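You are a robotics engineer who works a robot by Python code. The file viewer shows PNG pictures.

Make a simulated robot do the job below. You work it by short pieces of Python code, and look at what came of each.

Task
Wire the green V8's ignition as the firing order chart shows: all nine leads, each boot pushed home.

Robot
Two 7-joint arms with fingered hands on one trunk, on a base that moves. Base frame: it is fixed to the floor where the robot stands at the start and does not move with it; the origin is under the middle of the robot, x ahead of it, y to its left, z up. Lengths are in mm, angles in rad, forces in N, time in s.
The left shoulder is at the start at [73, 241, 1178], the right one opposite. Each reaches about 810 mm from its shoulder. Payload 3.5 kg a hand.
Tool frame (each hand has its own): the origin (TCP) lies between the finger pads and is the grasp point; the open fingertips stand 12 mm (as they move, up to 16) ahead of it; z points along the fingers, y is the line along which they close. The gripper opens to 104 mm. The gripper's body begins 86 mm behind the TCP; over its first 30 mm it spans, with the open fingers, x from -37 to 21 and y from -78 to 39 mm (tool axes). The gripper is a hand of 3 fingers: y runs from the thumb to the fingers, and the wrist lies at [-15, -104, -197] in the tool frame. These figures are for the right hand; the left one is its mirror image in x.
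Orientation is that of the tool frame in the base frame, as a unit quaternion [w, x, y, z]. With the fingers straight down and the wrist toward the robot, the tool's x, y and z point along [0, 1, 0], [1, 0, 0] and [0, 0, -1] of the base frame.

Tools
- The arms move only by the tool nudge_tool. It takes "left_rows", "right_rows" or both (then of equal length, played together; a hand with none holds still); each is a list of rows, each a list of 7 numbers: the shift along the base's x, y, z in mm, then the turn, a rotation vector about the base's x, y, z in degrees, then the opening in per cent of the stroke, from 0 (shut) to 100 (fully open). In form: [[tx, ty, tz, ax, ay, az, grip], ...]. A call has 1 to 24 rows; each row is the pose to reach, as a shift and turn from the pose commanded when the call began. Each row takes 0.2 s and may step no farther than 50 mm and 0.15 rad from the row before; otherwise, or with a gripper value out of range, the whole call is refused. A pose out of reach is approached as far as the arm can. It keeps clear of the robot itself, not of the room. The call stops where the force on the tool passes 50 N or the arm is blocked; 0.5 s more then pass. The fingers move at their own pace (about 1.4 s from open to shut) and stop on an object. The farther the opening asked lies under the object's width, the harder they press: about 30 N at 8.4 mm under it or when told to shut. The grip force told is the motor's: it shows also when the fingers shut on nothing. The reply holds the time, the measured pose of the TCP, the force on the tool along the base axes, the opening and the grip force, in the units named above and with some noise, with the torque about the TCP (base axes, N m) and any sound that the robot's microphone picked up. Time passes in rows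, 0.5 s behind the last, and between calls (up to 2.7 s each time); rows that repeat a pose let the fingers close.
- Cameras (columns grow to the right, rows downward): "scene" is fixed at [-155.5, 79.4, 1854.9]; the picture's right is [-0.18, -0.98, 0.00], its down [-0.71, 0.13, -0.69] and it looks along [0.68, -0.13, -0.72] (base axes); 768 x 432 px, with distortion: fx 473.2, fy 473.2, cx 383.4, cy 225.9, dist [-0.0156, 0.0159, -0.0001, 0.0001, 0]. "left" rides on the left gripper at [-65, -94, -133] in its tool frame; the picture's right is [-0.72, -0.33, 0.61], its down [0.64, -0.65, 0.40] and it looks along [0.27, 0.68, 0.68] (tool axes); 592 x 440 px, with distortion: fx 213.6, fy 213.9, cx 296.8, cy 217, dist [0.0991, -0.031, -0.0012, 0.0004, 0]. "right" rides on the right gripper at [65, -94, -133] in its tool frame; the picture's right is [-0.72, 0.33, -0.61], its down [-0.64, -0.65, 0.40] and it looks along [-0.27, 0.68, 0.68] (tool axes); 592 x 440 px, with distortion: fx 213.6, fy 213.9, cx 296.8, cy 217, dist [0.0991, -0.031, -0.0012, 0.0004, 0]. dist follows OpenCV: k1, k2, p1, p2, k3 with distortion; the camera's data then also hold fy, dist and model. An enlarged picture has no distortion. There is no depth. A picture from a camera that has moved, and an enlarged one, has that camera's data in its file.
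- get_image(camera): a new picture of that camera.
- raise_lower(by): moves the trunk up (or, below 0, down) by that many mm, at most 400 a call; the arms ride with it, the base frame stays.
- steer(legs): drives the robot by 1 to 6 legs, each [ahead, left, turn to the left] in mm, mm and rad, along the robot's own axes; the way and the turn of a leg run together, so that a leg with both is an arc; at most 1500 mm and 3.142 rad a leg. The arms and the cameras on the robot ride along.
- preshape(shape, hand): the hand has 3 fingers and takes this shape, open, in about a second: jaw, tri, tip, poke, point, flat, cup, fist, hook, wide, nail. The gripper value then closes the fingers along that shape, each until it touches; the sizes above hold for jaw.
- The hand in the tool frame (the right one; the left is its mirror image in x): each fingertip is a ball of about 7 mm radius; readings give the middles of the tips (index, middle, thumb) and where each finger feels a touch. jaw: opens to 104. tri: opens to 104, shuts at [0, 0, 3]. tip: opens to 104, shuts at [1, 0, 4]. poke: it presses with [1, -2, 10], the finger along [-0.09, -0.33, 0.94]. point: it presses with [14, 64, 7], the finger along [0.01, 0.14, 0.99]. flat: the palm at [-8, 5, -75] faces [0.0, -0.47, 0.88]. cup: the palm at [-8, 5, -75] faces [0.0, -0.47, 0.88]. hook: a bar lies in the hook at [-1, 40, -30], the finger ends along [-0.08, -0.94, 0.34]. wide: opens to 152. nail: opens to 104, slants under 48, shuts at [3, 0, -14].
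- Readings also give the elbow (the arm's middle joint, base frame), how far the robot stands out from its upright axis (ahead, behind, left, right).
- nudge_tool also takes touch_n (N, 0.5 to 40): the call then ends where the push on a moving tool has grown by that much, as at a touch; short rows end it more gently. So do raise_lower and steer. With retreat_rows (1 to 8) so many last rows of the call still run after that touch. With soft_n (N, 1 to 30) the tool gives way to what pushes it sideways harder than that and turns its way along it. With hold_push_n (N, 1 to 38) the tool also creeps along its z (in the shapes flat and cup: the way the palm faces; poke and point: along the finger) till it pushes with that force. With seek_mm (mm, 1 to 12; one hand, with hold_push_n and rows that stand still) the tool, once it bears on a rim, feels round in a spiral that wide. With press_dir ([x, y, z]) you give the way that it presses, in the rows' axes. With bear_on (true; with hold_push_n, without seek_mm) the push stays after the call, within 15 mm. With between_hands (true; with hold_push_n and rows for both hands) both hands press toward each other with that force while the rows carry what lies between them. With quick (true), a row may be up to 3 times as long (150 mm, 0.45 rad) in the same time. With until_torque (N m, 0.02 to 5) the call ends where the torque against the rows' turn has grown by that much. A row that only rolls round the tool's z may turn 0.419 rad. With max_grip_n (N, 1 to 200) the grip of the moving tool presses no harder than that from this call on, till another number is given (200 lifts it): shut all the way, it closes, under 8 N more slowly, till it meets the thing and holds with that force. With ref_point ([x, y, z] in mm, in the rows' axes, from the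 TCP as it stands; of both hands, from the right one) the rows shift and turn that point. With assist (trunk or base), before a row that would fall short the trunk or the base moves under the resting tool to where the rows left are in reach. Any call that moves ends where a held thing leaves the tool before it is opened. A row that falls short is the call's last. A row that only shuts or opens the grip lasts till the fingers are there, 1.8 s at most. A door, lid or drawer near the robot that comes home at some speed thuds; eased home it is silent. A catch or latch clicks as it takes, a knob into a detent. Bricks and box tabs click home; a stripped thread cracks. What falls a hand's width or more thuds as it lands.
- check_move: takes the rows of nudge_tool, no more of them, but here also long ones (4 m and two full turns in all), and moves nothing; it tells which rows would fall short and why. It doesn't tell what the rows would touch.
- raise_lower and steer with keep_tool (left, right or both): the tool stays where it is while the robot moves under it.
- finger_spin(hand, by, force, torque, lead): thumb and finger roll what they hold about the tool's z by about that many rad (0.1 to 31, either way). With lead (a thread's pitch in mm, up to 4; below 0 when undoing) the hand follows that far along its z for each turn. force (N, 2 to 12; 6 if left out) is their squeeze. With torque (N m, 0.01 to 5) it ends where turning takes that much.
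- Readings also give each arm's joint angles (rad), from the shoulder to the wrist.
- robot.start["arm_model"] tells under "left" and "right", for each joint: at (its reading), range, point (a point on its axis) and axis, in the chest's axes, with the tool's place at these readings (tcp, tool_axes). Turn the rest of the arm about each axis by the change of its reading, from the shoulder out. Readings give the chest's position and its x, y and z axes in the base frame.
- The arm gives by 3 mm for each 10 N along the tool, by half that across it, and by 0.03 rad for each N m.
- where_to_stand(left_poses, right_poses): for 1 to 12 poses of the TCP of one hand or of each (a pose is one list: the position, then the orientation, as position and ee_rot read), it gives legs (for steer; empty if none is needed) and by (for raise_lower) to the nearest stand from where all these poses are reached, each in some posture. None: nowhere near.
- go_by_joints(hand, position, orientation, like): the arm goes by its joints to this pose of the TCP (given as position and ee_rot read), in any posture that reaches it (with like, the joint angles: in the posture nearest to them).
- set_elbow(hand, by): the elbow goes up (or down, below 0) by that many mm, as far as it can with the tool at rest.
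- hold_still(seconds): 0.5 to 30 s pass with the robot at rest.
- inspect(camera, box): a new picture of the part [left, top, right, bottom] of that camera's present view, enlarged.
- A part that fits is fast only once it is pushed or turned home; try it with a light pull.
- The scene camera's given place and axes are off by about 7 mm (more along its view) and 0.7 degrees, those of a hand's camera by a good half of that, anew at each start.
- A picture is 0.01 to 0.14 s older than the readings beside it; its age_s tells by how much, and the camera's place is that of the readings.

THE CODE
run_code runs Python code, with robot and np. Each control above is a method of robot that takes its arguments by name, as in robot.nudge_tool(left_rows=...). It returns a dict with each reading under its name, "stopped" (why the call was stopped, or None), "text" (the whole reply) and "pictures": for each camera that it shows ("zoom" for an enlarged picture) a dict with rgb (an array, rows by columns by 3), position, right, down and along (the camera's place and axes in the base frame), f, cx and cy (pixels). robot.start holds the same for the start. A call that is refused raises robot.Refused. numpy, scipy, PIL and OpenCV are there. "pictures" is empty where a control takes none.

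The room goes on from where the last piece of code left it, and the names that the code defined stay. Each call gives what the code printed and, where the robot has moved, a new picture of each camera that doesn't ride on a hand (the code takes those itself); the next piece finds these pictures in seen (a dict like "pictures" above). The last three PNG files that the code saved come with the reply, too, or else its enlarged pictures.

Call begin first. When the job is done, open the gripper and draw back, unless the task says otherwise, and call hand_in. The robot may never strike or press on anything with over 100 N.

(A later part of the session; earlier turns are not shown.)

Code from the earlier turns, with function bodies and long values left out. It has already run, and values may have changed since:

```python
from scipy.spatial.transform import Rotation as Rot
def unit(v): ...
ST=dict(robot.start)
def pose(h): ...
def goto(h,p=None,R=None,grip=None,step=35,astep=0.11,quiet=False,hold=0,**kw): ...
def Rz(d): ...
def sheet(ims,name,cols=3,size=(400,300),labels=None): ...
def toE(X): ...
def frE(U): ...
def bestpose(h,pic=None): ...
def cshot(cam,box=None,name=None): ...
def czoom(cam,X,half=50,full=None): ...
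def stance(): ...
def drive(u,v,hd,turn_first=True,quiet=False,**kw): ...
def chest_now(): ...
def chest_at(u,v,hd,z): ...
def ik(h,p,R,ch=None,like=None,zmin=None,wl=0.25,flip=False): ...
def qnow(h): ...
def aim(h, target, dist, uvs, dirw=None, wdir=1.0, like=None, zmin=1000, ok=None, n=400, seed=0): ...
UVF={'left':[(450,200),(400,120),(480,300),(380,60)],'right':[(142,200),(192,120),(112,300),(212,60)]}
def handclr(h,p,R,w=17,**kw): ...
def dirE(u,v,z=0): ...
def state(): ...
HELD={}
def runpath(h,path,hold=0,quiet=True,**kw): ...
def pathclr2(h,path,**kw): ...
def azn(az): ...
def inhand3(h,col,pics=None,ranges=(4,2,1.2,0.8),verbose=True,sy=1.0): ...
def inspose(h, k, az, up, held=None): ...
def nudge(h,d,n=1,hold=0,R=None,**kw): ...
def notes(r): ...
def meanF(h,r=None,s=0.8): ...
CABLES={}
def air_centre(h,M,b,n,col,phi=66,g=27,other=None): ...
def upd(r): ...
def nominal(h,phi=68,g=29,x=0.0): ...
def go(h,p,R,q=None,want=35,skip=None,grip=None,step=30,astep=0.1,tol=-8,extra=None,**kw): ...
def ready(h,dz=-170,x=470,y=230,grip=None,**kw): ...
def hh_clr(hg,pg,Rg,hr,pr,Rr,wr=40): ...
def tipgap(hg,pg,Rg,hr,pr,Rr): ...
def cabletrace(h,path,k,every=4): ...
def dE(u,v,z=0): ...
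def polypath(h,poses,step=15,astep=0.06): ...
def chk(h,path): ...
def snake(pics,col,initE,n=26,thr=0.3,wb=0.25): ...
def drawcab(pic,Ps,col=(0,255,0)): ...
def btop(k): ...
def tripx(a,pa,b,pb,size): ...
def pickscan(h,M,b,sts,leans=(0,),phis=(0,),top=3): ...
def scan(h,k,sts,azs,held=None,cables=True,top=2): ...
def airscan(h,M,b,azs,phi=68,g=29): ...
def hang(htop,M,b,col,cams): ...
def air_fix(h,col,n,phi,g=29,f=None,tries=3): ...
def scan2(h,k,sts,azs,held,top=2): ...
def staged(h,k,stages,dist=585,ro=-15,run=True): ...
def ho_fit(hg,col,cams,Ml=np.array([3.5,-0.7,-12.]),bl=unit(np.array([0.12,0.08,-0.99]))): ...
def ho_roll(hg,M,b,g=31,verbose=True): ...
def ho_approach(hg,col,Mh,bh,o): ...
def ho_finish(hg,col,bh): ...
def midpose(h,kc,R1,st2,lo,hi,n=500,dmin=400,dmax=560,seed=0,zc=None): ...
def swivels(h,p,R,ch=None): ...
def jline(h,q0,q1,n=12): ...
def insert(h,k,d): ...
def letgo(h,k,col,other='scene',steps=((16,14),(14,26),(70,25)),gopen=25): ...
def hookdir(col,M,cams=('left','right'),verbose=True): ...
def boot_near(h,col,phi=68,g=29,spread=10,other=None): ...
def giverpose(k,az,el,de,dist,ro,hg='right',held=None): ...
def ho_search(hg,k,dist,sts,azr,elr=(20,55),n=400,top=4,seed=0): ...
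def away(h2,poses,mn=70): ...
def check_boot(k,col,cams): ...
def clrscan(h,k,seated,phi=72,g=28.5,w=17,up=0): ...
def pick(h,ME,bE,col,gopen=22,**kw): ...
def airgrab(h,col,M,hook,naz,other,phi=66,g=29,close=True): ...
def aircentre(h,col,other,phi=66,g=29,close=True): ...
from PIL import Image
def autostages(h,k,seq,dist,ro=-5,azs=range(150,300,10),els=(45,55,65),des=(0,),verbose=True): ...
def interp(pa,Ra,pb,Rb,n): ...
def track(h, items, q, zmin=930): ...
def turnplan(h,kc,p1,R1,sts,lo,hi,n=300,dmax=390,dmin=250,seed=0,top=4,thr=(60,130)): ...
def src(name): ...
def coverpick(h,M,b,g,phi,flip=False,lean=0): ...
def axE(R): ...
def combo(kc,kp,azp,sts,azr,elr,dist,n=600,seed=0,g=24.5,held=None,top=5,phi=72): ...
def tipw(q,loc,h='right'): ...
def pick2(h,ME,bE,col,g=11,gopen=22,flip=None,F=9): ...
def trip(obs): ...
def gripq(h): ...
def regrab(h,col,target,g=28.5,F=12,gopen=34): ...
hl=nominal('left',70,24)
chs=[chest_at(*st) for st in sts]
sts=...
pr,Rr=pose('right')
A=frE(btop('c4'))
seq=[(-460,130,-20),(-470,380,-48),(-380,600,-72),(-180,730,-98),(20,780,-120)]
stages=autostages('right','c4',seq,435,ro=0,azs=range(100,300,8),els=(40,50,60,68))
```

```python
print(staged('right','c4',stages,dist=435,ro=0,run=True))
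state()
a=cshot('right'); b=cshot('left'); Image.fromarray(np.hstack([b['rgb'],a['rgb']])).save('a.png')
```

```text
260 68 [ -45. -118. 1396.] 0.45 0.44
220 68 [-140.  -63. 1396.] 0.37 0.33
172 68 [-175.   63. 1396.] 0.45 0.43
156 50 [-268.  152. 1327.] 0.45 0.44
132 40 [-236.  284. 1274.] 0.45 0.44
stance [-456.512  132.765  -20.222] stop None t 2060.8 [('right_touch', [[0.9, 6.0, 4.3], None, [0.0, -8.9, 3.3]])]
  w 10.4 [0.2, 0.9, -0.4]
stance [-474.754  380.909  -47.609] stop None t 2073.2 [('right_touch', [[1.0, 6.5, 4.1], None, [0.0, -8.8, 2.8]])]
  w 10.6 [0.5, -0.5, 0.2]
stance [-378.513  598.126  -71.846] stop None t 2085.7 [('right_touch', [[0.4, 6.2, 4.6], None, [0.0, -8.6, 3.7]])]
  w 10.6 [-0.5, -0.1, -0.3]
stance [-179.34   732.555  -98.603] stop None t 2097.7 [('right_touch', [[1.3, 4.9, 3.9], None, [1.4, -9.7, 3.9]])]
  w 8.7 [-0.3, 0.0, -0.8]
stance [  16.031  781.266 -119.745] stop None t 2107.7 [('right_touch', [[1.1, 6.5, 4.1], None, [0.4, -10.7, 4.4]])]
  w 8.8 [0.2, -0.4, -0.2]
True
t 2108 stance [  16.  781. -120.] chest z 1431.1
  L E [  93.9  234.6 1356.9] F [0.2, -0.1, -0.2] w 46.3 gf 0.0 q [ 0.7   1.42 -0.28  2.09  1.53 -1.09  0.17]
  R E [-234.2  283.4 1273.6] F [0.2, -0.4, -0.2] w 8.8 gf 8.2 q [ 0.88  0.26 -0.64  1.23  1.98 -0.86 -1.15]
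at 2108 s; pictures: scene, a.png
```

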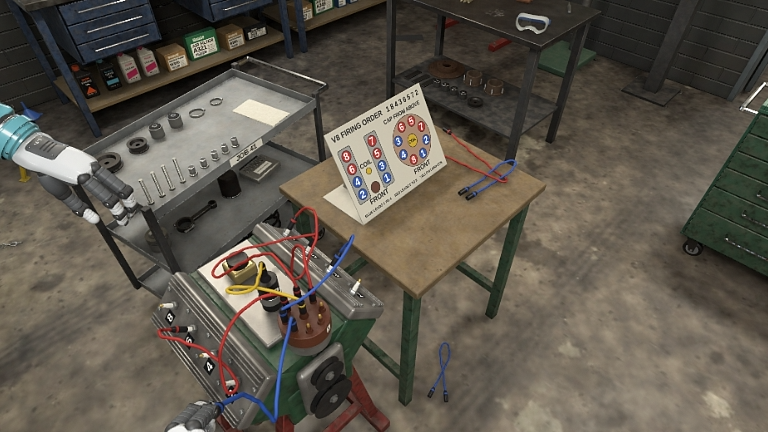

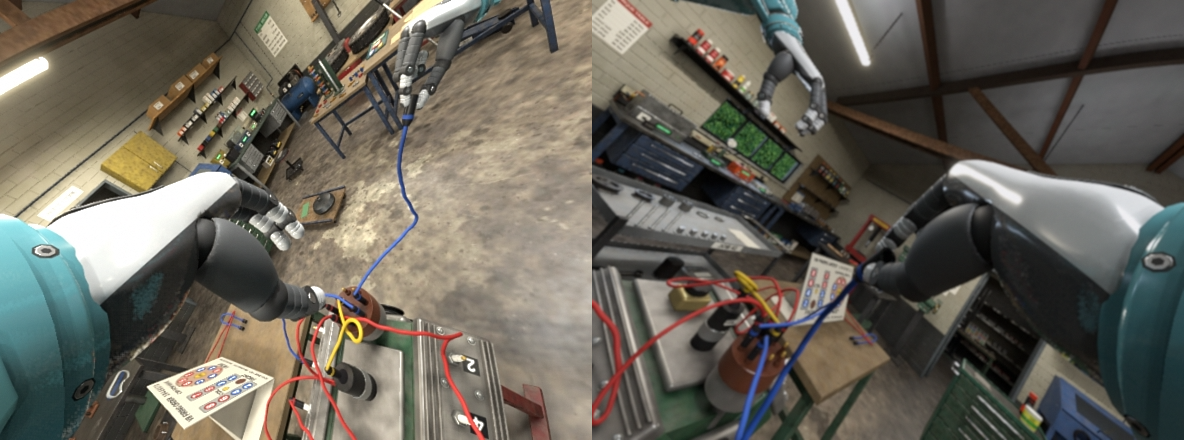

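```python
r=upd(robot.raise_lower(by=1300-ST['chest position'][2],keep_tool='right'))
pg,Rg=giverpose('c4',120,36,-6,438,0)
path=polypath('right',[(pg,Rg)],step=15,astep=0.06); print(chk('right',path)[:40])
r=runpath('right',path,hold=3); print(r['right_grip_width'],notes(r),ST['right_touch'])
state()
f=ho_fit('right','blue',('right','left'),*HELD['right'])
Mh,bh=f['M'],f['b']
o=ho_roll('right',Mh,bh,g=25)
A=btop('c4'); B=toE(Mh-45*bh); bE_=(toE(Mh+bh*100)-toE(Mh))/100
pics=[cshot(c) for c in ('right','left','scene')]
init=np.array([A,A+[-15,30,20],(A+B)/2+[0,20,-60],B-bE_*70,B])
S=snake(pics,'blue',init)
sheet([drawcab(p,[S]) for p in pics]+f['ims'],'a.png',cols=3,size=(560,400))
```

```text
every row is in reach
right fingertips a
8.7 [] [[1.6, 5.6, 3.8], None, [-0.9, -10.4, 3.6]]
t 2112 stance [  16.  781. -120.] chest z 1300.7
  L E [  94.9  234.2 1224.1] F [0.5, 0.1, 0.2] w 46.3 gf 0.1 q [ 0.62  1.59 -0.24  2.15  1.62 -0.93  0.18]
  R E [-191.4  341.3 1250.7] F [0.0, -0.1, -1.1] w 8.7 gf 7.8 q [ 0.85  0.52 -0.75  1.98  1.25 -0.36 -0.16]
  held [-0.1  0.1 -6.2] [ 0.07  0.18 -0.98] E [-194.4  346.1 1254.6] [-0.4   0.68  0.61] edges 74 90
  roll -10 clr 7.1 score 0.41 [ 0.8  0.3 -0.4  1.4  2.1 -1.2  0.7]
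  roll 0 clr 5.0 score 0.41 [ 0.7  0.3 -0.4  1.5  2.1 -1.1  0.5]
  roll -20 clr 5.4 score 0.41 [ 0.8  0.3 -0.3  1.3  2.  -1.4  0.8]
  cable length 472 [[-16, 40, 997], [-35, 65, 1005], [-58, 101, 1015], [-93, 153, 1019], [-136, 211, 1015], [-123, 251, 1085], [-146, 270, 1163], [-168, 289, 1201], [-174, 309, 1221]]
at 2116 s; pictures: scene, a.png
```

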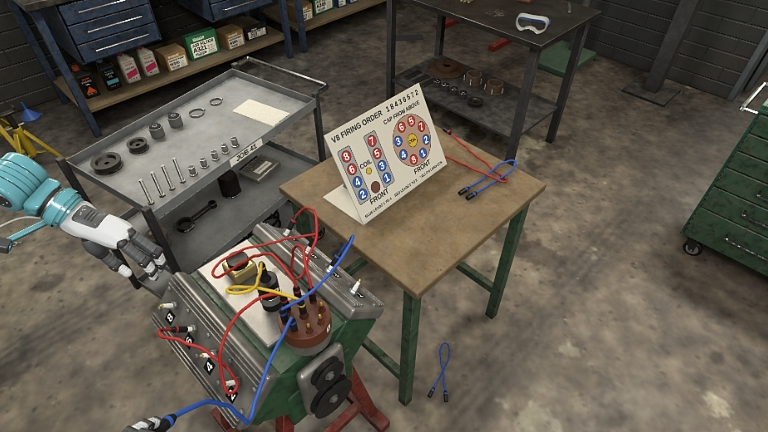

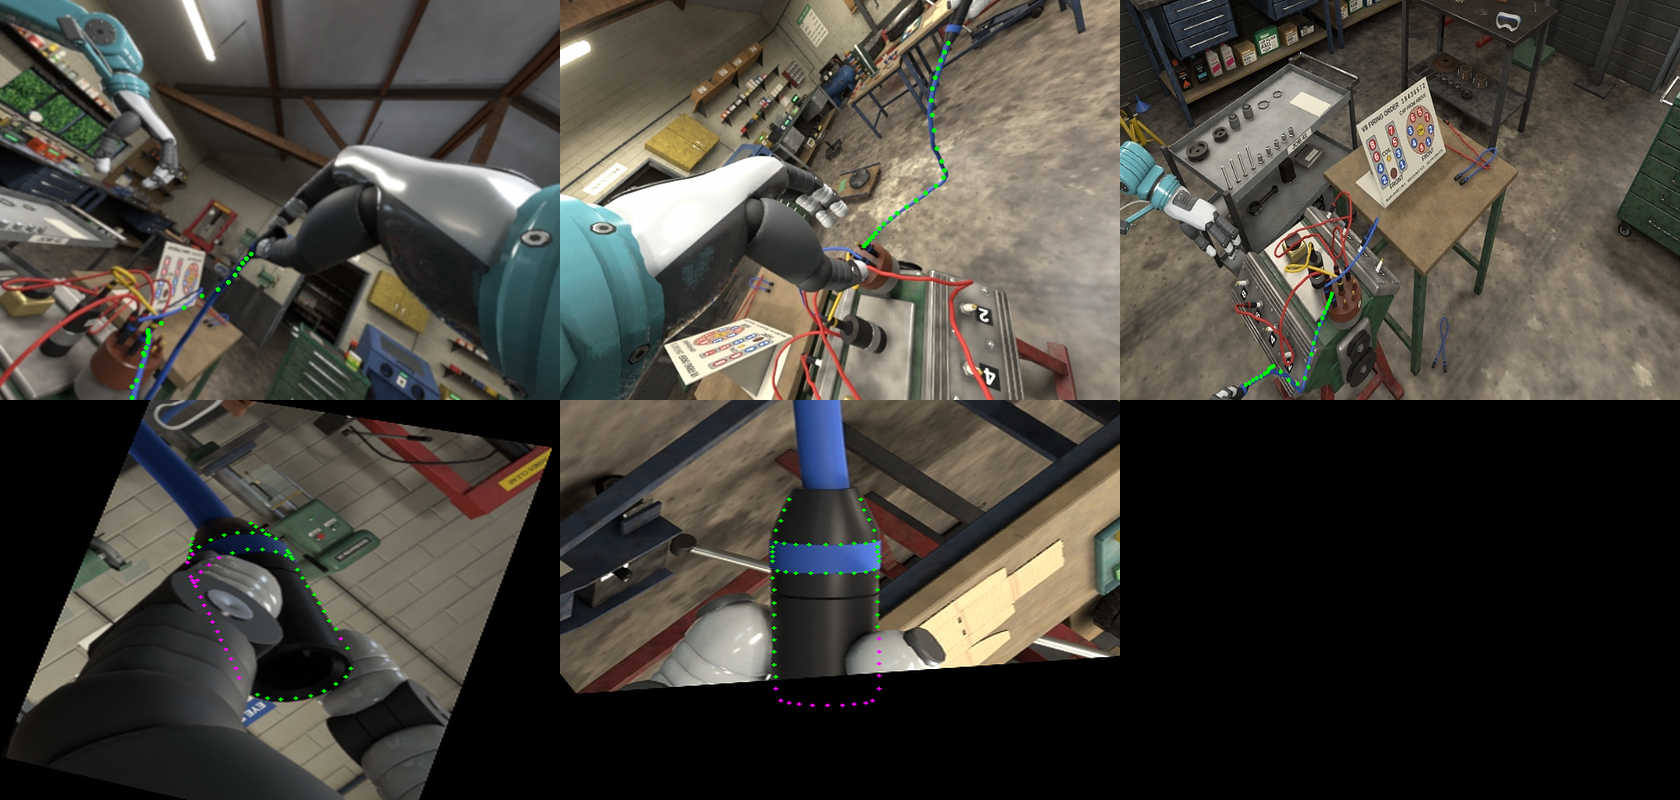

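```python
CABLES['up']=S
f=ho_approach('right','blue',Mh,bh,o)
f=air_centre('left',f['M'],f['b'],o[4],'blue',68,25,other='right')
state(); print(ST['right_touch'],ST['left_touch'])
pl,Rl=bestpose('left'); pr,Rr=bestpose('right'); print('hh',hh_clr('right',pr,Rr,'left',pl,Rl,10), tipgap('right',pr,Rr,'left',pl,Rl))
CABLES.pop('up',None)
HELD['left']=nominal('left',68,24)
k='p4'; az=200
p1,R1=inspose('left',k,az,60); p1=p1+dE(0,25,0)
stc=tuple(np.r_[stance(),ST['chest position'][2]])
out=turnplan('left','c4',p1,R1,[stc],(0,230,1080),(180,360,1250),n=600,dmax=360,thr=(50,110),top=6)
for o_ in out[:2]:
    path=polypath('left',[(o_[4],o_[5]),(p1,R1)],step=20,astep=0.1)
    print(len(path)); cabletrace('left',path,'c4',every=5)
```

```text
[]
boot at E [-193.8  345.1 1253.6] axis E [-0.418  0.707  0.57 ] edges 67 78
  centring error [-0.3  0.3  0.6] axis [-0.387  0.     0.922] edges 79 90
  centring error [-2.8  0.2  6. ] axis [-0.386  0.004  0.922] edges 77 89
  centring error [-0.   0.2 -0.5] axis [-0.396 -0.001  0.918] edges 80 91
t 2130 stance [  16.  781. -120.] chest z 1299.1
  L E [-182.1  325.7 1238.4] F [0.0, 0.2, -0.1] w 46.3 gf 0.0 q [ 0.84  0.42 -0.48  1.4   2.18 -1.13  0.62]
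  R E [-191.3  341.2 1251.1] F [0.3, 0.0, 0.3] w 8.8 gf 8.3 q [ 0.85  0.51 -0.75  1.99  1.23 -0.36 -0.15]
[[0.9, 5.7, 4.1], None, [-0.4, -10.1, 3.1]] None
hh 6.299910232672828 7.127265137302906
[0.34 0.34 0.34 0.98] [ 115.  265. 1087.] z [-0.34  0.32 -0.89] x [-0.   -0.94 -0.34] [  16.031  781.266 -119.745 1299.1  ] [ 0.3  1.   0.1  1.7  1.9 -1.5 -0.7] [-0.6  0.3  0.1  2.   1.   0.  -1.8]
[0.32 0.32 0.34 0.97] [ 108.  280. 1082.] z [-0.26  0.29 -0.92] x [-0.09 -0.96 -0.27] [  16.031  781.266 -119.745 1299.1  ] [ 0.3  1.   0.1  1.7  1.9 -1.6 -0.8] [-0.6  0.3  0.1  2.   1.   0.  -1.8]
[0.32 0.32 0.34 1.07] [ 141.  268. 1090.] z [-0.27  0.32 -0.91] x [ 0.03 -0.94 -0.34] [  16.031  781.266 -119.745 1299.1  ] [ 0.2  1.1  0.2  1.7  2.  -1.5 -0.7] [-0.6  0.3  0.1  2.   1.   0.  -1.8]
[0.28 0.3  0.37 1.28] [ 163.  232. 1183.] z [-0.32  0.24 -0.92] x [-0.05 -0.97 -0.23] [  16.031  781.266 -119.745 1299.1  ] [ 0.6  1.3 -0.1  1.5  2.2 -1.6 -0.8] [-0.6  0.3  0.1  2.   1.   0.  -1.8]
[0.28 0.28 0.34 1.07] [ 117.  256. 1144.] z [-0.3   0.27 -0.91] x [ 0.07 -0.95 -0.31] [  16.031  781.266 -119.745 1299.1  ] [ 0.4  1.1  0.1  1.7  1.9 -1.5 -0.5] [-0.6  0.3  0.1  2.   1.   0.  -1.8]
[0.28 0.29 0.36 0.95] [  96.  319. 1106.] z [-0.33  0.48 -0.81] x [-0.1  -0.88 -0.47] [  16.031  781.266 -119.745 1299.1  ] [ 0.2  1.   0.1  1.8  2.1 -1.6 -0.6] [-0.6  0.3  0.1  2.   1.   0.  -1.8]
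33
   0 [-165.  322. 1229.] d 394 dir [ 0.46  0.02 -0.89] clr [259. 120.]
   5 [ -77.  304. 1185.] d 329 dir [ 0.76  0.11 -0.64] clr [201. 130.]
   10 [  10.  286. 1140.] d 286 dir [ 0.93  0.23 -0.27] clr [167. 150.]
   15 [  97.  269. 1096.] d 273 dir [0.91 0.4  0.12] clr [126. 155.]
   20 [ 122.  270. 1039.] d 271 dir [0.77 0.55 0.33] clr [ 81. 154.]
   25 [131. 275. 979.] d 279 dir [0.61 0.67 0.43] clr [ 31. 115.]
   30 [141. 281. 919.] d 299 dir [0.46 0.74 0.49] clr [24. 86.]
   32 [145. 284. 895.] d 310 dir [0.41 0.76 0.51] clr [39. 88.]
33
   0 [-165.  323. 1229.] d 394 dir [ 0.46  0.01 -0.89] clr [260. 120.]
   5 [ -80.  309. 1183.] d 333 dir [ 0.76  0.06 -0.64] clr [203. 130.]
   10 [   6.  296. 1137.] d 292 dir [ 0.94  0.15 -0.29] clr [174. 148.]
   15 [  91.  282. 1091.] d 281 dir [0.95 0.3  0.08] clr [131. 158.]
   20 [ 117.  281. 1035.] d 278 dir [0.83 0.47 0.31] clr [ 82. 157.]
   25 [129. 282. 976.] d 283 dir [0.65 0.62 0.43] clr [ 35. 117.]
   30 [140. 283. 918.] d 300 dir [0.48 0.73 0.49] clr [27. 88.]
   32 [145. 284. 895.] d 310 dir [0.41 0.76 0.51] clr [39. 88.]
at 2130 s; pictures: scene, 3411_zoom.png, 3414_zoom.png, 3416_zoom.png
```

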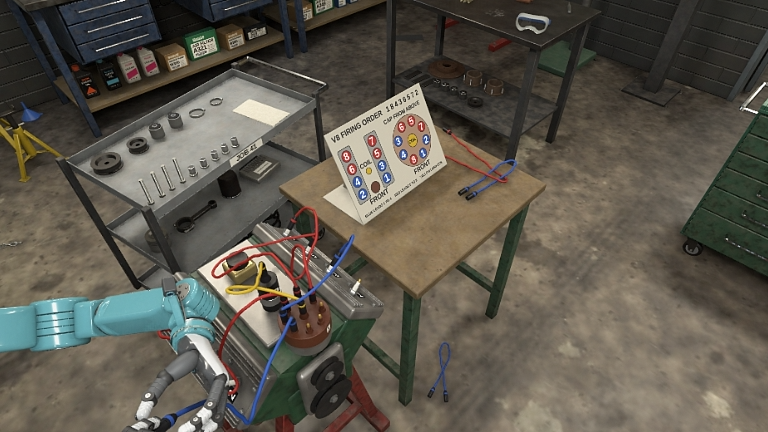

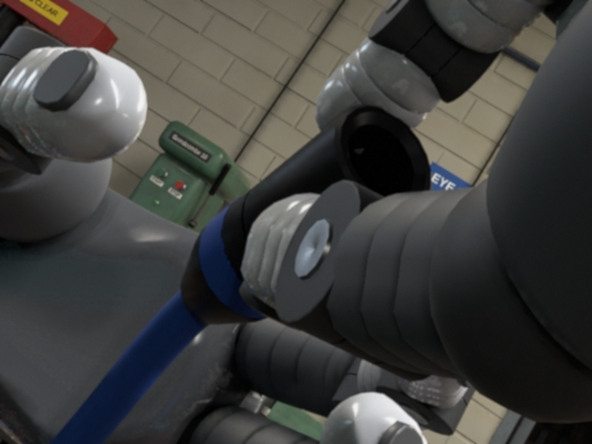

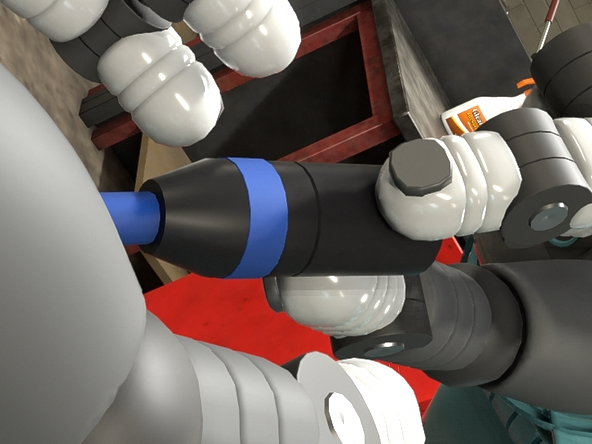

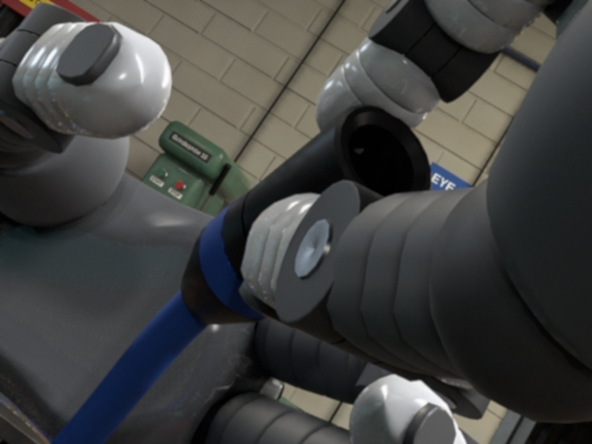

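```python
p0_,R0_=inspose('left',k,az,0)
sts=[]
for st in [(u,v,hd,z) for u in (100,180,260,340) for v in (720,780,840,900) for hd in (-160,-145,-130,-120) for z in (1240,1300)]:
    s=ik('left',p0_,R0_,chest_at(*st),zmin=880); s1=ik('left',p1,R1,chest_at(*st),zmin=880)
    if s and s1 and min(s['score'],s1['score'])>0.4 and s['q'][5]<-0.45 and s1['q'][5]<-0.45: sts.append(st)
print(len(sts),sts[:30])
out=turnplan('left','c4',p1,R1,sts,(-100,250,1150),(100,350,1280),n=900,dmax=390,thr=(20,70),top=6)
```

```text
70 [(100, 780, -145, 1300), (100, 780, -130, 1300), (100, 780, -120, 1300), (100, 840, -145, 1300), (100, 840, -130, 1240), (100, 840, -130, 1300), (100, 840, -120, 1240), (100, 840, -120, 1300), (100, 900, -145, 1300), (100, 900, -120, 1300), (180, 780, -160, 1300), (180, 780, -145, 1300), (180, 780, -120, 1240), (180, 780, -120, 1300), (180, 840, -160, 1300), (180, 840, -145, 1300), (180, 840, -130, 1240), (180, 840, -130, 1300), (180, 840, -120, 1240), (180, 840, -120, 1300), (180, 900, -160, 1300), (180, 900, -145, 1240), (180, 900, -145, 1300), (180, 900, -130, 1240), (180, 900, -130, 1300), (180, 900, -120, 1240), (180, 900, -120, 1300), (260, 780, -160, 1300), (260, 780, -130, 1240), (260, 780, -130, 1300)]
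[0.44 0.44 0.34 0.91] [ -59.  268. 1213.] z [-0.25  0.54 -0.81] x [ 0.35 -0.72 -0.59] [ 340.  900. -160. 1300.] [ 1.2  0.8 -0.6  1.6  1.7 -1.5  0.3] [-0.2  0.8 -0.4  1.8 -0.9 -1.1  0.8]
[0.44 0.44 0.32 0.85] [ -64.  337. 1199.] z [-0.42  0.54 -0.73] x [ 0.1  -0.77 -0.63] [ 260.  840. -130. 1300.] [ 0.7  0.7 -0.2  1.9  1.7 -1.4  0.2] [ 0.5  0.7 -1.3  1.7 -0.8 -1.2  0.8]
[0.43 0.43 0.32 1.07] [  17.  305. 1256.] z [-0.17  0.33 -0.93] x [ 0.38 -0.85 -0.37] [ 180.  900. -120. 1240.] [ 1.2  1.1 -0.5  1.9  1.8 -1.5  0.3] [ 0.1  0.5 -0.4  1.9 -0.7 -0.6  0.1]
[0.43 0.43 0.31 1.03] [ -94.  320. 1164.] z [-0.53  0.63 -0.57] x [-0.14 -0.72 -0.68] [ 340.  840. -145. 1240.] [ 0.6  0.3  0.   1.7  1.7 -1.5 -0.1] [ 0.4  0.8 -1.1  2.  -0.7 -1.5  0.6]
[0.43 0.43 0.35 0.97] [ -54.  316. 1164.] z [-0.13  0.53 -0.84] x [ 0.55 -0.67 -0.51] [ 100.  900. -120. 1300.] [ 1.3  1.  -1.   1.9  1.7 -1.3  0.6] [-0.1  0.3 -0.1  1.7 -0.7 -0.2 -0.1]
[0.43 0.43 0.33 1.04] [  -9.  308. 1277.] z [-0.23  0.43 -0.87] x [ 0.27 -0.83 -0.48] [ 100.  900. -120. 1300.] [ 1.2  1.  -0.5  1.8  1.9 -1.5  0.3] [-0.1  0.3 -0.   1.7 -0.4 -0.1 -0.5]
at 2130 s; pictures: none, as the robot has not moved
```

```python
o_=out[1]
ok=ho_finish('right','blue',bh)
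print(gripq('left'),HELD['left'])
if ST['left_grip_width']>6.5 and ST['right_grip_width']>20:
    p,R=pose('right'); goto('right',p+dE(-100,80,90),R,quiet=True,step=40)
    r=nudge('left',[0,0,0],hold=1,max_grip_n=15)
    path=polypath('left',[(o_[4],o_[5])],step=20,astep=0.1); print(pathclr2('left',path))
    r=runpath('left',path); print(notes(r),gripq('left'))
    r=drive(260,840,-130,turn_first=False,keep_tool='left')
    f=inhand3('left','blue',ranges=(7,4,2,1.2,0.8)); print(gripq('left'))
    a=cshot('left'); Image.fromarray(a['rgb']).save('a.png')
state()
pl,Rl=pose('left'); p1,R1=inspose('left',k,az,60); p1=p1+dE(0,20,0)
I=interp(pl,Rl,p1,R1,10)
wp=[(frE([90,320,1130]),I[3][1]),(frE([140,330,990]),I[7][1]),(frE([145,315,915]),R1),(p1,R1)]
path=polypath('left',wp,step=20,astep=0.1); print(len(path),pathclr2('left',path))
ch=chest_now(); t=track('left',[(p,R,ch) for p,R in path],qnow('left'),zmin=880); print(None if t is None else (t[:3],np.round(t[3][::5],1)))
```

```text
5N 10.1 [[-5.4, 8.0, 4.9], [6.3, 6.8, 2.8], [0.0, -8.4, 2.8]] []
  12N 7.7 8.6 [[-5.2, 8.2, 5.2], [6.5, 7.4, 3.0], [0.2, -7.1, 3.4]] []
  left mouth [-9.5  0.3 26.1] axis [-0.38  -0.002  0.925] held at s=24.4 c [-0.2  0.4  3.5] edges 31 33 moved 0.9 mm 0.3 deg
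[]
  left mouth [-9.   0.7 25.6] axis [-0.371  0.028  0.928] held at s=24.5 c [0.1 0.  2.9] edges 62 72 moved 0.8 mm 1.8 deg
(6.5, [0.9, 1.4], 0.1) (array([-8.975,  0.727, 25.598]), array([-0.371,  0.028,  0.928]))
t 2138 stance [  16.  781. -120.] chest z 1299.1
  L E [-181.9  325.6 1238.4] F [-0.3, -0.4, 0.2] w 6.5 gf 9.0 q [ 0.84  0.42 -0.48  1.4   2.18 -1.13  0.62]
  R E [-213.   379.3 1285.1] F [-0.9, 0.3, 0.2] w 26.5 gf 0.0 q [ 0.85  0.63 -0.65  2.11  1.27 -0.42 -0.05]
36 (np.float64(36.37586591519748), np.float64(64.04152865125744))
None
at 2138 s; pictures: scene, 3422_zoom.png, 3426_zoom.png, 3428_zoom.png
```

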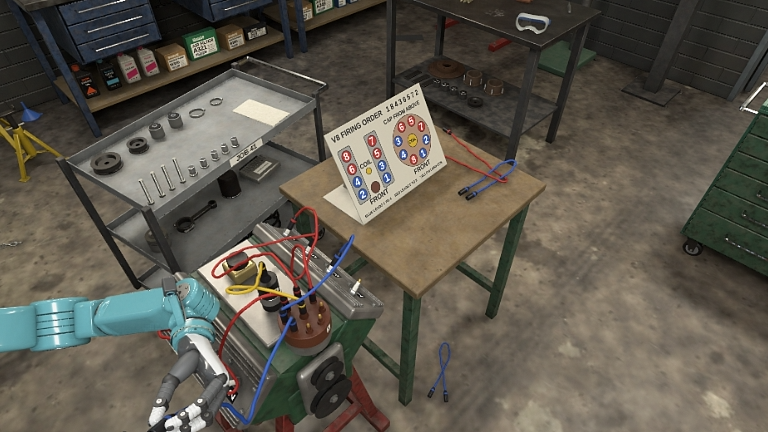

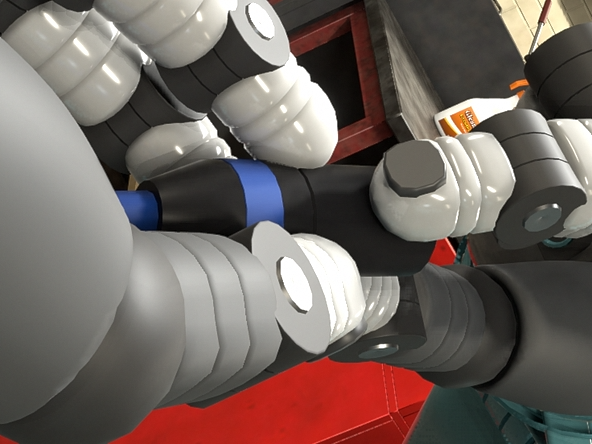

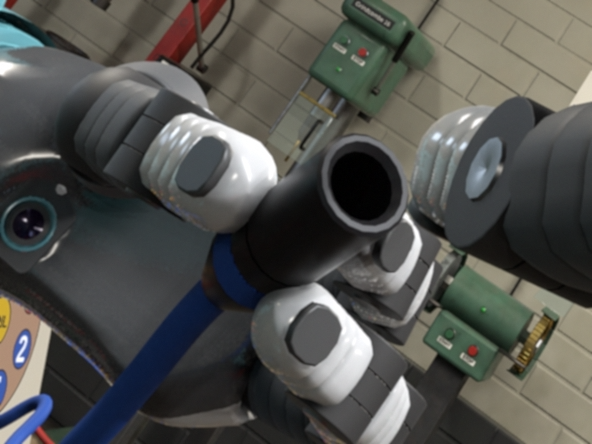

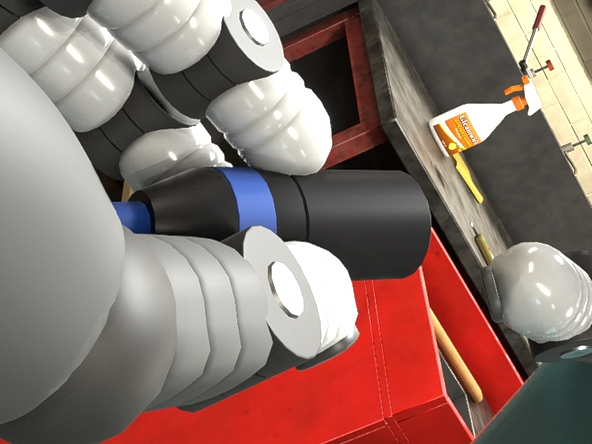

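```python
p,R=pose('right'); goto('right',p+dE(-100,80,90),R,quiet=True,step=40)
r=nudge('left',[0,0,0],hold=1,max_grip_n=15); print(gripq('left'),r['left_grip_force'])
path=polypath('left',[(o_[4],o_[5])],step=20,astep=0.1); print(pathclr2('left',path))
r=runpath('left',path); print(notes(r),gripq('left'))
r=drive(260,840,-130,turn_first=False,keep_tool='left')
f=inhand3('left','blue',ranges=(7,4,2,1.2,0.8)); print(gripq('left'))
a=cshot('left'); Image.fromarray(a['rgb']).save('a.png')
state()
pl,Rl=pose('left'); p1,R1=inspose('left',k,az,60); p1=p1+dE(0,20,0)
I=interp(pl,Rl,p1,R1,10)
wp=[(frE([90,320,1130]),I[3][1]),(frE([140,330,990]),I[7][1]),(frE([145,315,915]),R1),(p1,R1)]
path=polypath('left',wp,step=20,astep=0.1); print(len(path),pathclr2('left',path))
ch=chest_now(); t=track('left',[(p,R,ch) for p,R in path],qnow('left'),zmin=880); print(None if t is None else (t[:3],np.round(t[3][::5],1)))
```

```text
(8.8, [0.6, 1.3], 0.3) 10.8
(np.float64(130.4336066191663), np.float64(209.707127200381))
[] (9.1, [0.5, 0.8], 0.1)
stance [ 262.549  840.7   -129.714] stop None t 2149.9 [('left_touch', [[-6.8, 5.9, 6.8], [8.3, 6.6, 4.4], [1.9, -7.8, 4.3]])]
  left mouth [-18.4   1.6  20.7] axis [-0.79   0.093  0.606] held at s=25.4 c [ 1.6 -0.8  5.4] edges 37 39 moved 10.6 mm 30.9 deg
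(6.7, [1.0, 1.2], 0.7)
t 2150 stance [ 263.  841. -130.] chest z 1299.2
  L E [ -63.2  336.6 1201.4] F [-0.4, -1.1, -0.6] w 6.7 gf 10.5 q [ 1.17  0.44 -0.64  1.28  1.56 -1.12  0.1 ]
  R E [-120.   582.1 1376.6] F [0.9, 0.8, -0.5] w 26.5 gf 0.0 q [ 0.88  0.93 -0.3   2.11  1.91 -0.6  -0.29]
28 (np.float64(41.48787249253857), np.float64(269.3281067058163))
((np.float64(0.30329672687880455), np.float64(0.22422942402690016), np.float64(0.9906446080620972)), array([[ 1.2,  0.5, -0.7,  1.4,  1.5, -1.1,  0.2],
       [ 1.3,  0.9, -1.1,  1.9,  1.2, -0.9,  0.4],
       [ 1.1,  1. , -1.1,  2.2,  0.6, -1.2,  0.6],
       [ 0.9,  0.8, -1.3,  2.3, -0.1, -1.5,  0.6],
       [ 0.6,  0.6, -1.3,  2. , -0.8, -1.6,  0.4],
       [ 0.4,  0.4, -1.2,  1.3, -1.3, -1.4,  0.6]]))
at 2151 s; pictures: scene, a.png
```

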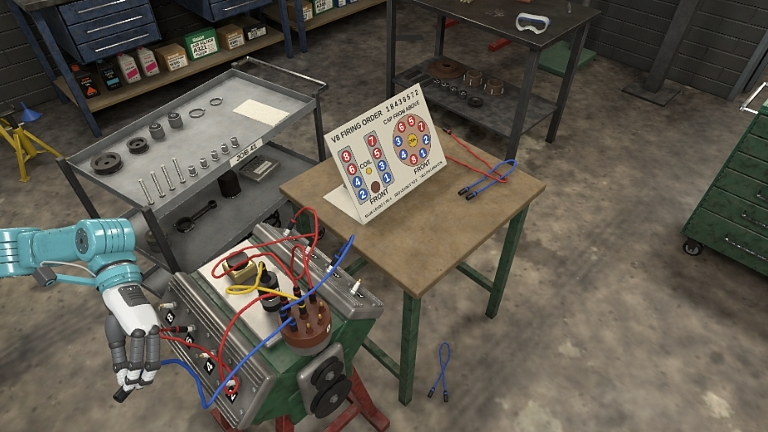

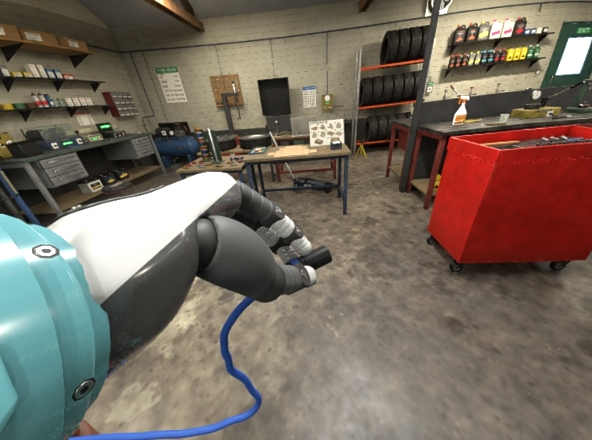

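```python
pl,Rl=pose('left')
Rb=Rot.from_rotvec(-Rl[:,1]*np.radians(62)).as_matrix()@Rl
pb=pl+dE(-50,0,35)
print(axE(Rb),np.linalg.norm(pb-frE(btop('c4'))))
path=polypath('left',[(pb,Rb)],step=15,astep=0.1); c=chk('left',path); print(c[:200],pathclr2('left',path))
t=track('left',[(p,R,chest_now()) for p,R in path],qnow('left')); print(None if t is None else (t[:3],np.round(t[3][-1],1)))
if c.startswith('every'):
    r=runpath('left',path,hold=5); print(notes(r),gripq('left'),r['left_grip_force'])
    f=inhand3('left','blue',ranges=(10,7,4,2,1.2,0.8))
    a=cshot('left'); Image.fromarray(a['rgb']).save('a.png')
```

```text
[[-0.32, 0.11, -0.94], [-0.9, -0.34, 0.27], [-0.29, 0.93, 0.21]] 393.29429576027644
left hand would fall short: row 8, 9, 10, 11 (row 8: the arm is stretched; short by 6.0 mm and 0.087 rad; the last pose is in reach with the trunk moved by -100.0 mm; with assist the robot looks for a (np.float64(77.82664973430187), np.float64(258.3034626601607))
None
at 2154 s; pictures: scene
```

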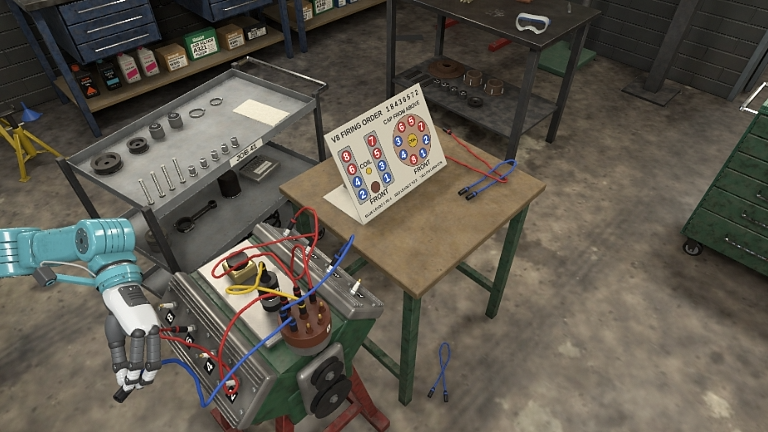

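```python
rng=np.random.default_rng(0); c0=frE(btop('c4')); ch=chest_now(); q0=qnow('left'); best=[]
for i in range(1500):
    pb=frE(rng.uniform((-100,280,1150),(120,420,1350))); dd=np.linalg.norm(pb-c0)
    if not 370<dd<415: continue
    Rb=Rz(rng.uniform(-30,50))@Rot.from_rotvec(-Rl[:,1]*np.radians(rng.uniform(55,75))).as_matrix()@Rl
    s=ik('left',pb,Rb,ch,like=q0,wl=0.05,zmin=1050)
    if s is None or s['score']<0.3: continue
    # where the lead pulls, in the tool frame
    apex=(pb+c0)/2-[0,0,90]; dv=Rb.T@unit(apex-pb)
    best.append((s['score']-0.3*np.linalg.norm(dv-np.array([0.4,0,-0.9])),pb,Rb,dv,s['q']))
best.sort(key=lambda x:-x[0])
for b_ in best[:3]: print(round(b_[0],2),np.round(toE(b_[1])),np.round(b_[3],2),np.round(b_[4],1))
pb,Rb=best[0][1:3]
path=polypath('left',[(pb,Rb)],step=18,astep=0.1); c=chk('left',path); print(c[:100],pathclr2('left',path))
if c.startswith('every'):
    r=runpath('left',path,hold=5); print(notes(r),gripq('left'),r['left_grip_force'])
    f=inhand3('left','blue',ranges=(10,7,4,2,1.2,0.8))
    a=cshot('left'); z=czoom('left',bestpose('left')[0],50); sheet([Image.fromarray(a['rgb']),Image.fromarray(z['rgb'])],'a.png',cols=2,size=(592,440))
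```

```text
0.38 [  -4.  398. 1188.] [ 0.4   0.02 -0.92] [ 0.8  0.1 -0.1  0.9  2.2 -1.5  0. ]
0.36 [ -26.  392. 1175.] [ 0.49  0.03 -0.87] [ 0.8  0.1 -0.1  0.8  2.1 -1.5 -0.1]
0.36 [ -42.  391. 1161.] [ 0.42  0.09 -0.9 ] [ 0.7  0.1 -0.1  0.9  2.2 -1.3 -0.1]
every row is in reach
left fingertips at the last pose, as now bent (base frame): [[257.0, 456.0, 11 (np.float64(62.55698073322547), np.float64(255.10672727591412))
[] (7.8, [0.5, 0.6], 1.1) 10.3
  left mouth [-16.    4.4  23.6] axis [-0.695  0.207  0.689] held at s=26.1 c [ 2.1 -1.   5.6] edges 29 32 moved 4.7 mm 9.8 deg
at 2161 s; pictures: scene, a.png
```

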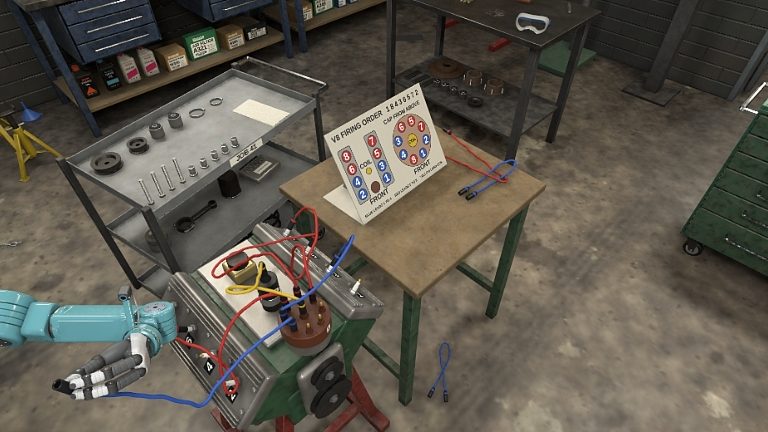

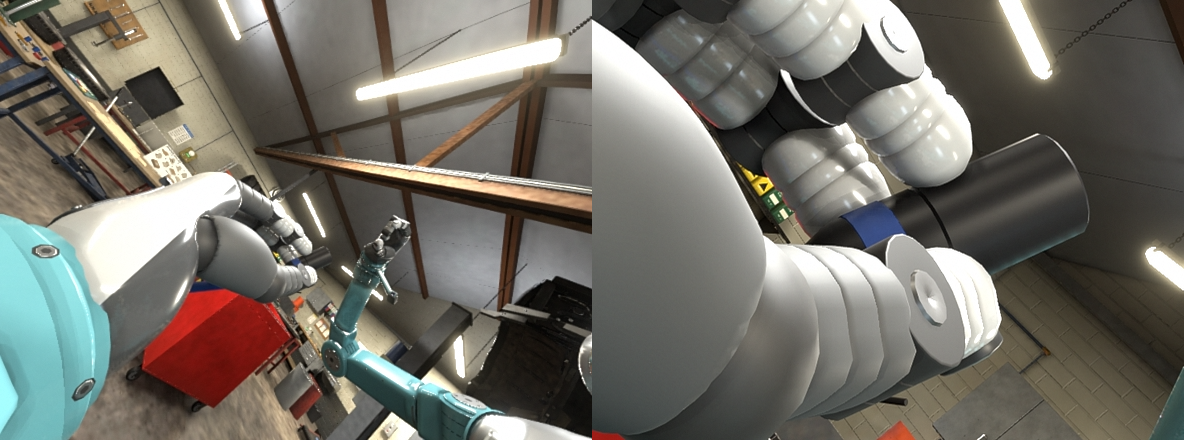

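```python
r=nudge('left',[0,0,0],hold=4,max_grip_n=18); print(gripq('left'),r['left_grip_force'],[x for x in r['text'].split('\n') if 'queez' in x or 'grip' in x])
f=inhand3('left','blue',ranges=(7,4,2,1.2,0.8))
pl,Rl=pose('left'); dv=unit(pl-c0)
for dd in (425,440):
    pb=c0+dv*dd+[0,0,20]; s=ik('left',pb,Rl,like=qnow('left'),wl=0.05); print(dd,np.linalg.norm(pb-c0),None if s is None else (s['score'],np.round(s['q'],1)))
pb=c0+dv*432+[0,0,15]
r=goto('left',pb,Rl,quiet=True,step=10,hold=5); print(gripq('left'),r['left_grip_force'],meanF('left',r))
f=inhand3('left','blue',ranges=(7,4,2,1.2,0.8))
```

```text
(8.7, [0.8, 0.5], 2.1) 13.0 ['left_grip_width: 8.7', 'left_grip_force: 13.0', 'right_grip_width: 26.5', 'right_grip_force: 0.0']
  left mouth [-16.5   4.3  23.1] axis [-0.692  0.209  0.691] held at s=26.0 c [ 1.6 -1.1  5.1] edges 25 30 moved 0.7 mm 0.2 deg
425 434.7133649702174 (np.float64(0.41424045610888616), array([ 0.7,  0.2, -0.3,  1.1,  2.4, -1.4,  0.1]))
440 449.7013708748113 (np.float64(0.4095476554592318), array([ 0.7,  0.2, -0.3,  1.2,  2.4, -1.3,  0.1]))
(8.7, [0.5, 0.7], 2.1) 13.0 [ 0.53 -0.69 -0.05]
  left mouth [-15.9   4.   23.3] axis [-0.665  0.205  0.718] held at s=25.4 c [ 1.  -1.2  5.1] edges 26 32 moved 0.7 mm 2.2 deg
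at 2164 s; pictures: scene, 3450_zoom.png, 3453_zoom.png
```

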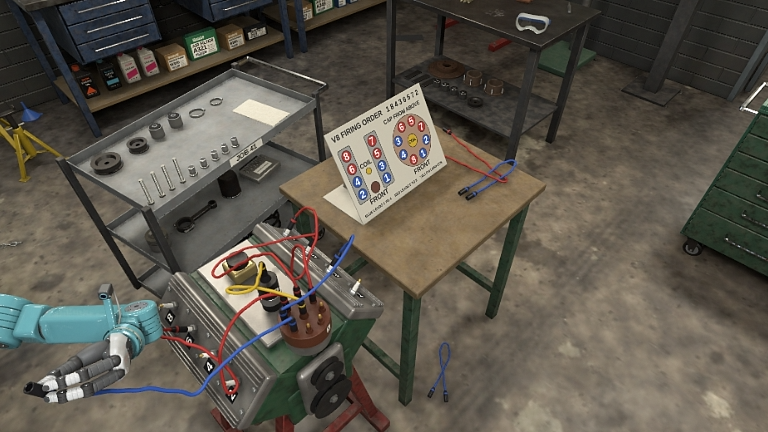

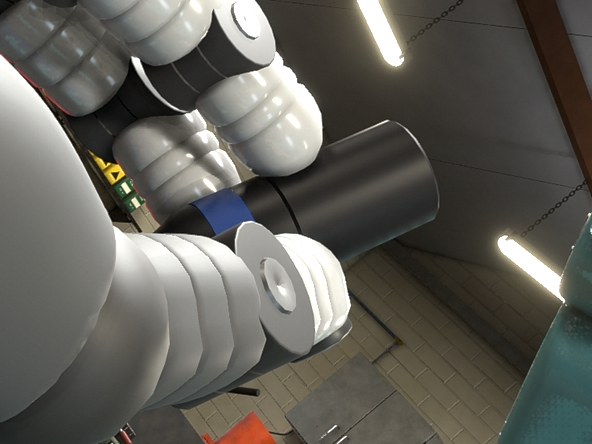

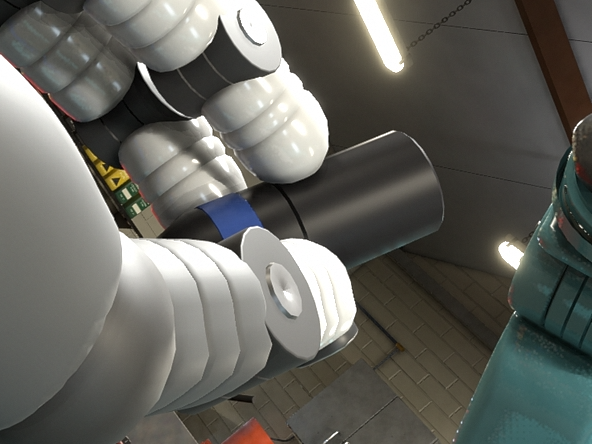

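```python
pl,Rl=pose('left'); rear=-(Rl@HELD['left'][1]); want=unit(np.array([0.12,0.03,-1.0]))
Ra=Rot.align_vectors([rear],[Rl@want])[0].as_matrix()@Rl
print(np.degrees(Rot.from_matrix(Ra@Rl.T).magnitude()))
best=[]; q0=qnow('left')
for i in range(800):
    w=rng.normal(size=3)*0.18; Q=Rot.from_rotvec(w).as_matrix()
    pb=c0+Q@(pl-c0)*(442/np.linalg.norm(pl-c0)); Rb=Rot.from_rotvec(Q@rear*rng.uniform(-0.3,0.3)).as_matrix()@Q@Ra
    s=ik('left',pb,Rb,ch,like=q0,wl=0.05,zmin=1000)
    if s is None or s['score']<0.2: continue
    c=min(handclr('left',pb,Rb,17))
    if c<45: continue
    best.append((s['score']-0.3*np.linalg.norm(w),pb,Rb,s['q'],c))
best.sort(key=lambda x:-x[0])
for b_ in best[:3]: print(round(b_[0],2),np.round(toE(b_[1])),np.round(b_[3],1),round(b_[4]))
pb,Rb=best[0][1:3]
path=polypath('left',[(pb,Rb)],step=12,astep=0.07); c=chk('left',path); print(c[:100],pathclr2('left',path))
if c.startswith('every'):
    r=nudge('left',[0,0,0],hold=1,max_grip_n=10)
    r=runpath('left',path,hold=6); print(notes(r),gripq('left'),r['left_grip_force'],meanF('left',r))
    f=inhand3('left','blue',ranges=(10,7,4,2,1.2,0.8))
    a=cshot('left'); z=czoom('left',bestpose('left')[0],50); sheet([Image.fromarray(a['rgb']),Image.fromarray(z['rgb'])],'a.png',cols=2,size=(592,440))
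```

```text
38.18409503953389
0.34 [ -23.  434. 1198.] [ 0.4  0.1 -0.3  1.4  2.4 -1.   0.6] 98
0.33 [ -15.  447. 1169.] [ 0.5  0.2 -0.3  1.3  2.4 -1.1  0.6] 78
0.33 [  -9.  436. 1194.] [ 0.4  0.1 -0.3  1.3  2.4 -1.1  0.6] 86
every row is in reach
left fingertips at the last pose, as now bent (base frame): [[223.0, 471.0, 12 (np.float64(80.43623559924254), np.float64(219.644755817049))
  HEARD thud
!! stopped stopped in row 5 (left hand): the held thing left the tool; the commanded pose is now the measured one
['heard: thud', 'stopped in row 5 (left hand): the held thing left the tool; the commanded pose is now the measured one'] None 5.1 [ 0.03 -0.14 -0.11]
  left mouth [-10.2  48.1  86.9] axis [-0.104  0.494  0.863] held at s=97.3 c [-0.  0.  3.] edges 8 8 moved 77.6 mm 37.7 deg
  POOR FIT
at 2168 s; pictures: scene, a.png
```

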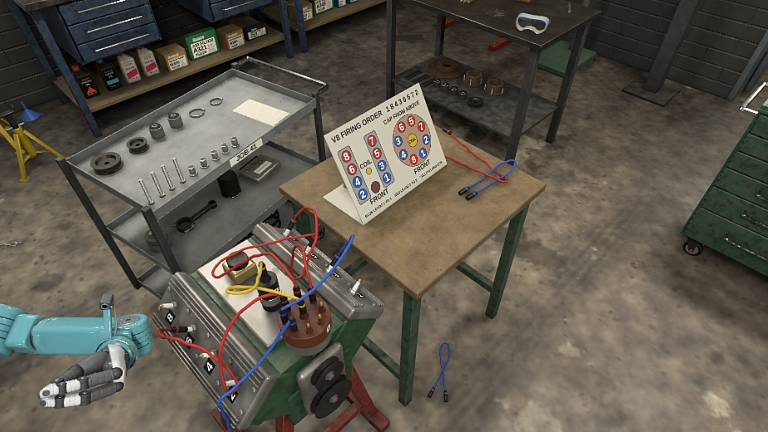

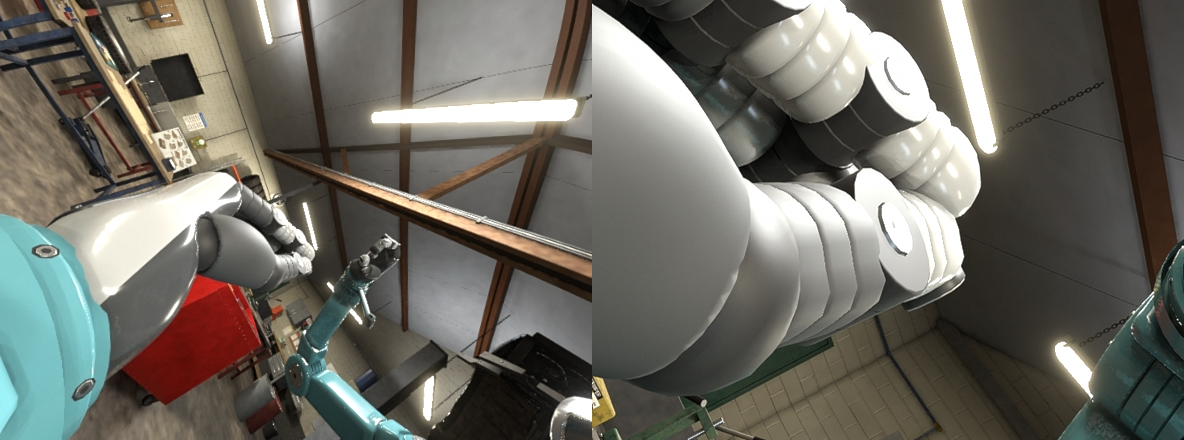

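```python
HELD.pop('left',None)
goto('left',grip=46,quiet=True)
o=aim('left',frE([0,190,880]),380,UVF['left'],dirw=dirE(-0.2,-0.8,-0.5),like=qnow('left'),zmin=950)
print(o[0],toE(o[1]),np.round(o[3]['q'],1))
go('left',o[1],o[2],q=o[3]['q'])
a=cshot('left'); s=cshot('scene')
z1=czoom('scene',frE([20,190,880]),half=75); z2=czoom('left',frE([0,190,870]),half=130)
sheet([Image.fromarray(z1['rgb']),Image.fromarray(z2['rgb'])],'a.png',cols=2,size=(800,600))
```

```text
-0.08196346583806072 [-34.131 445.233 940.687] [ 1.3  0.1 -1.8  1.5  0.8 -1.5 -1.1]
at 2179 s; pictures: scene, a.png
```

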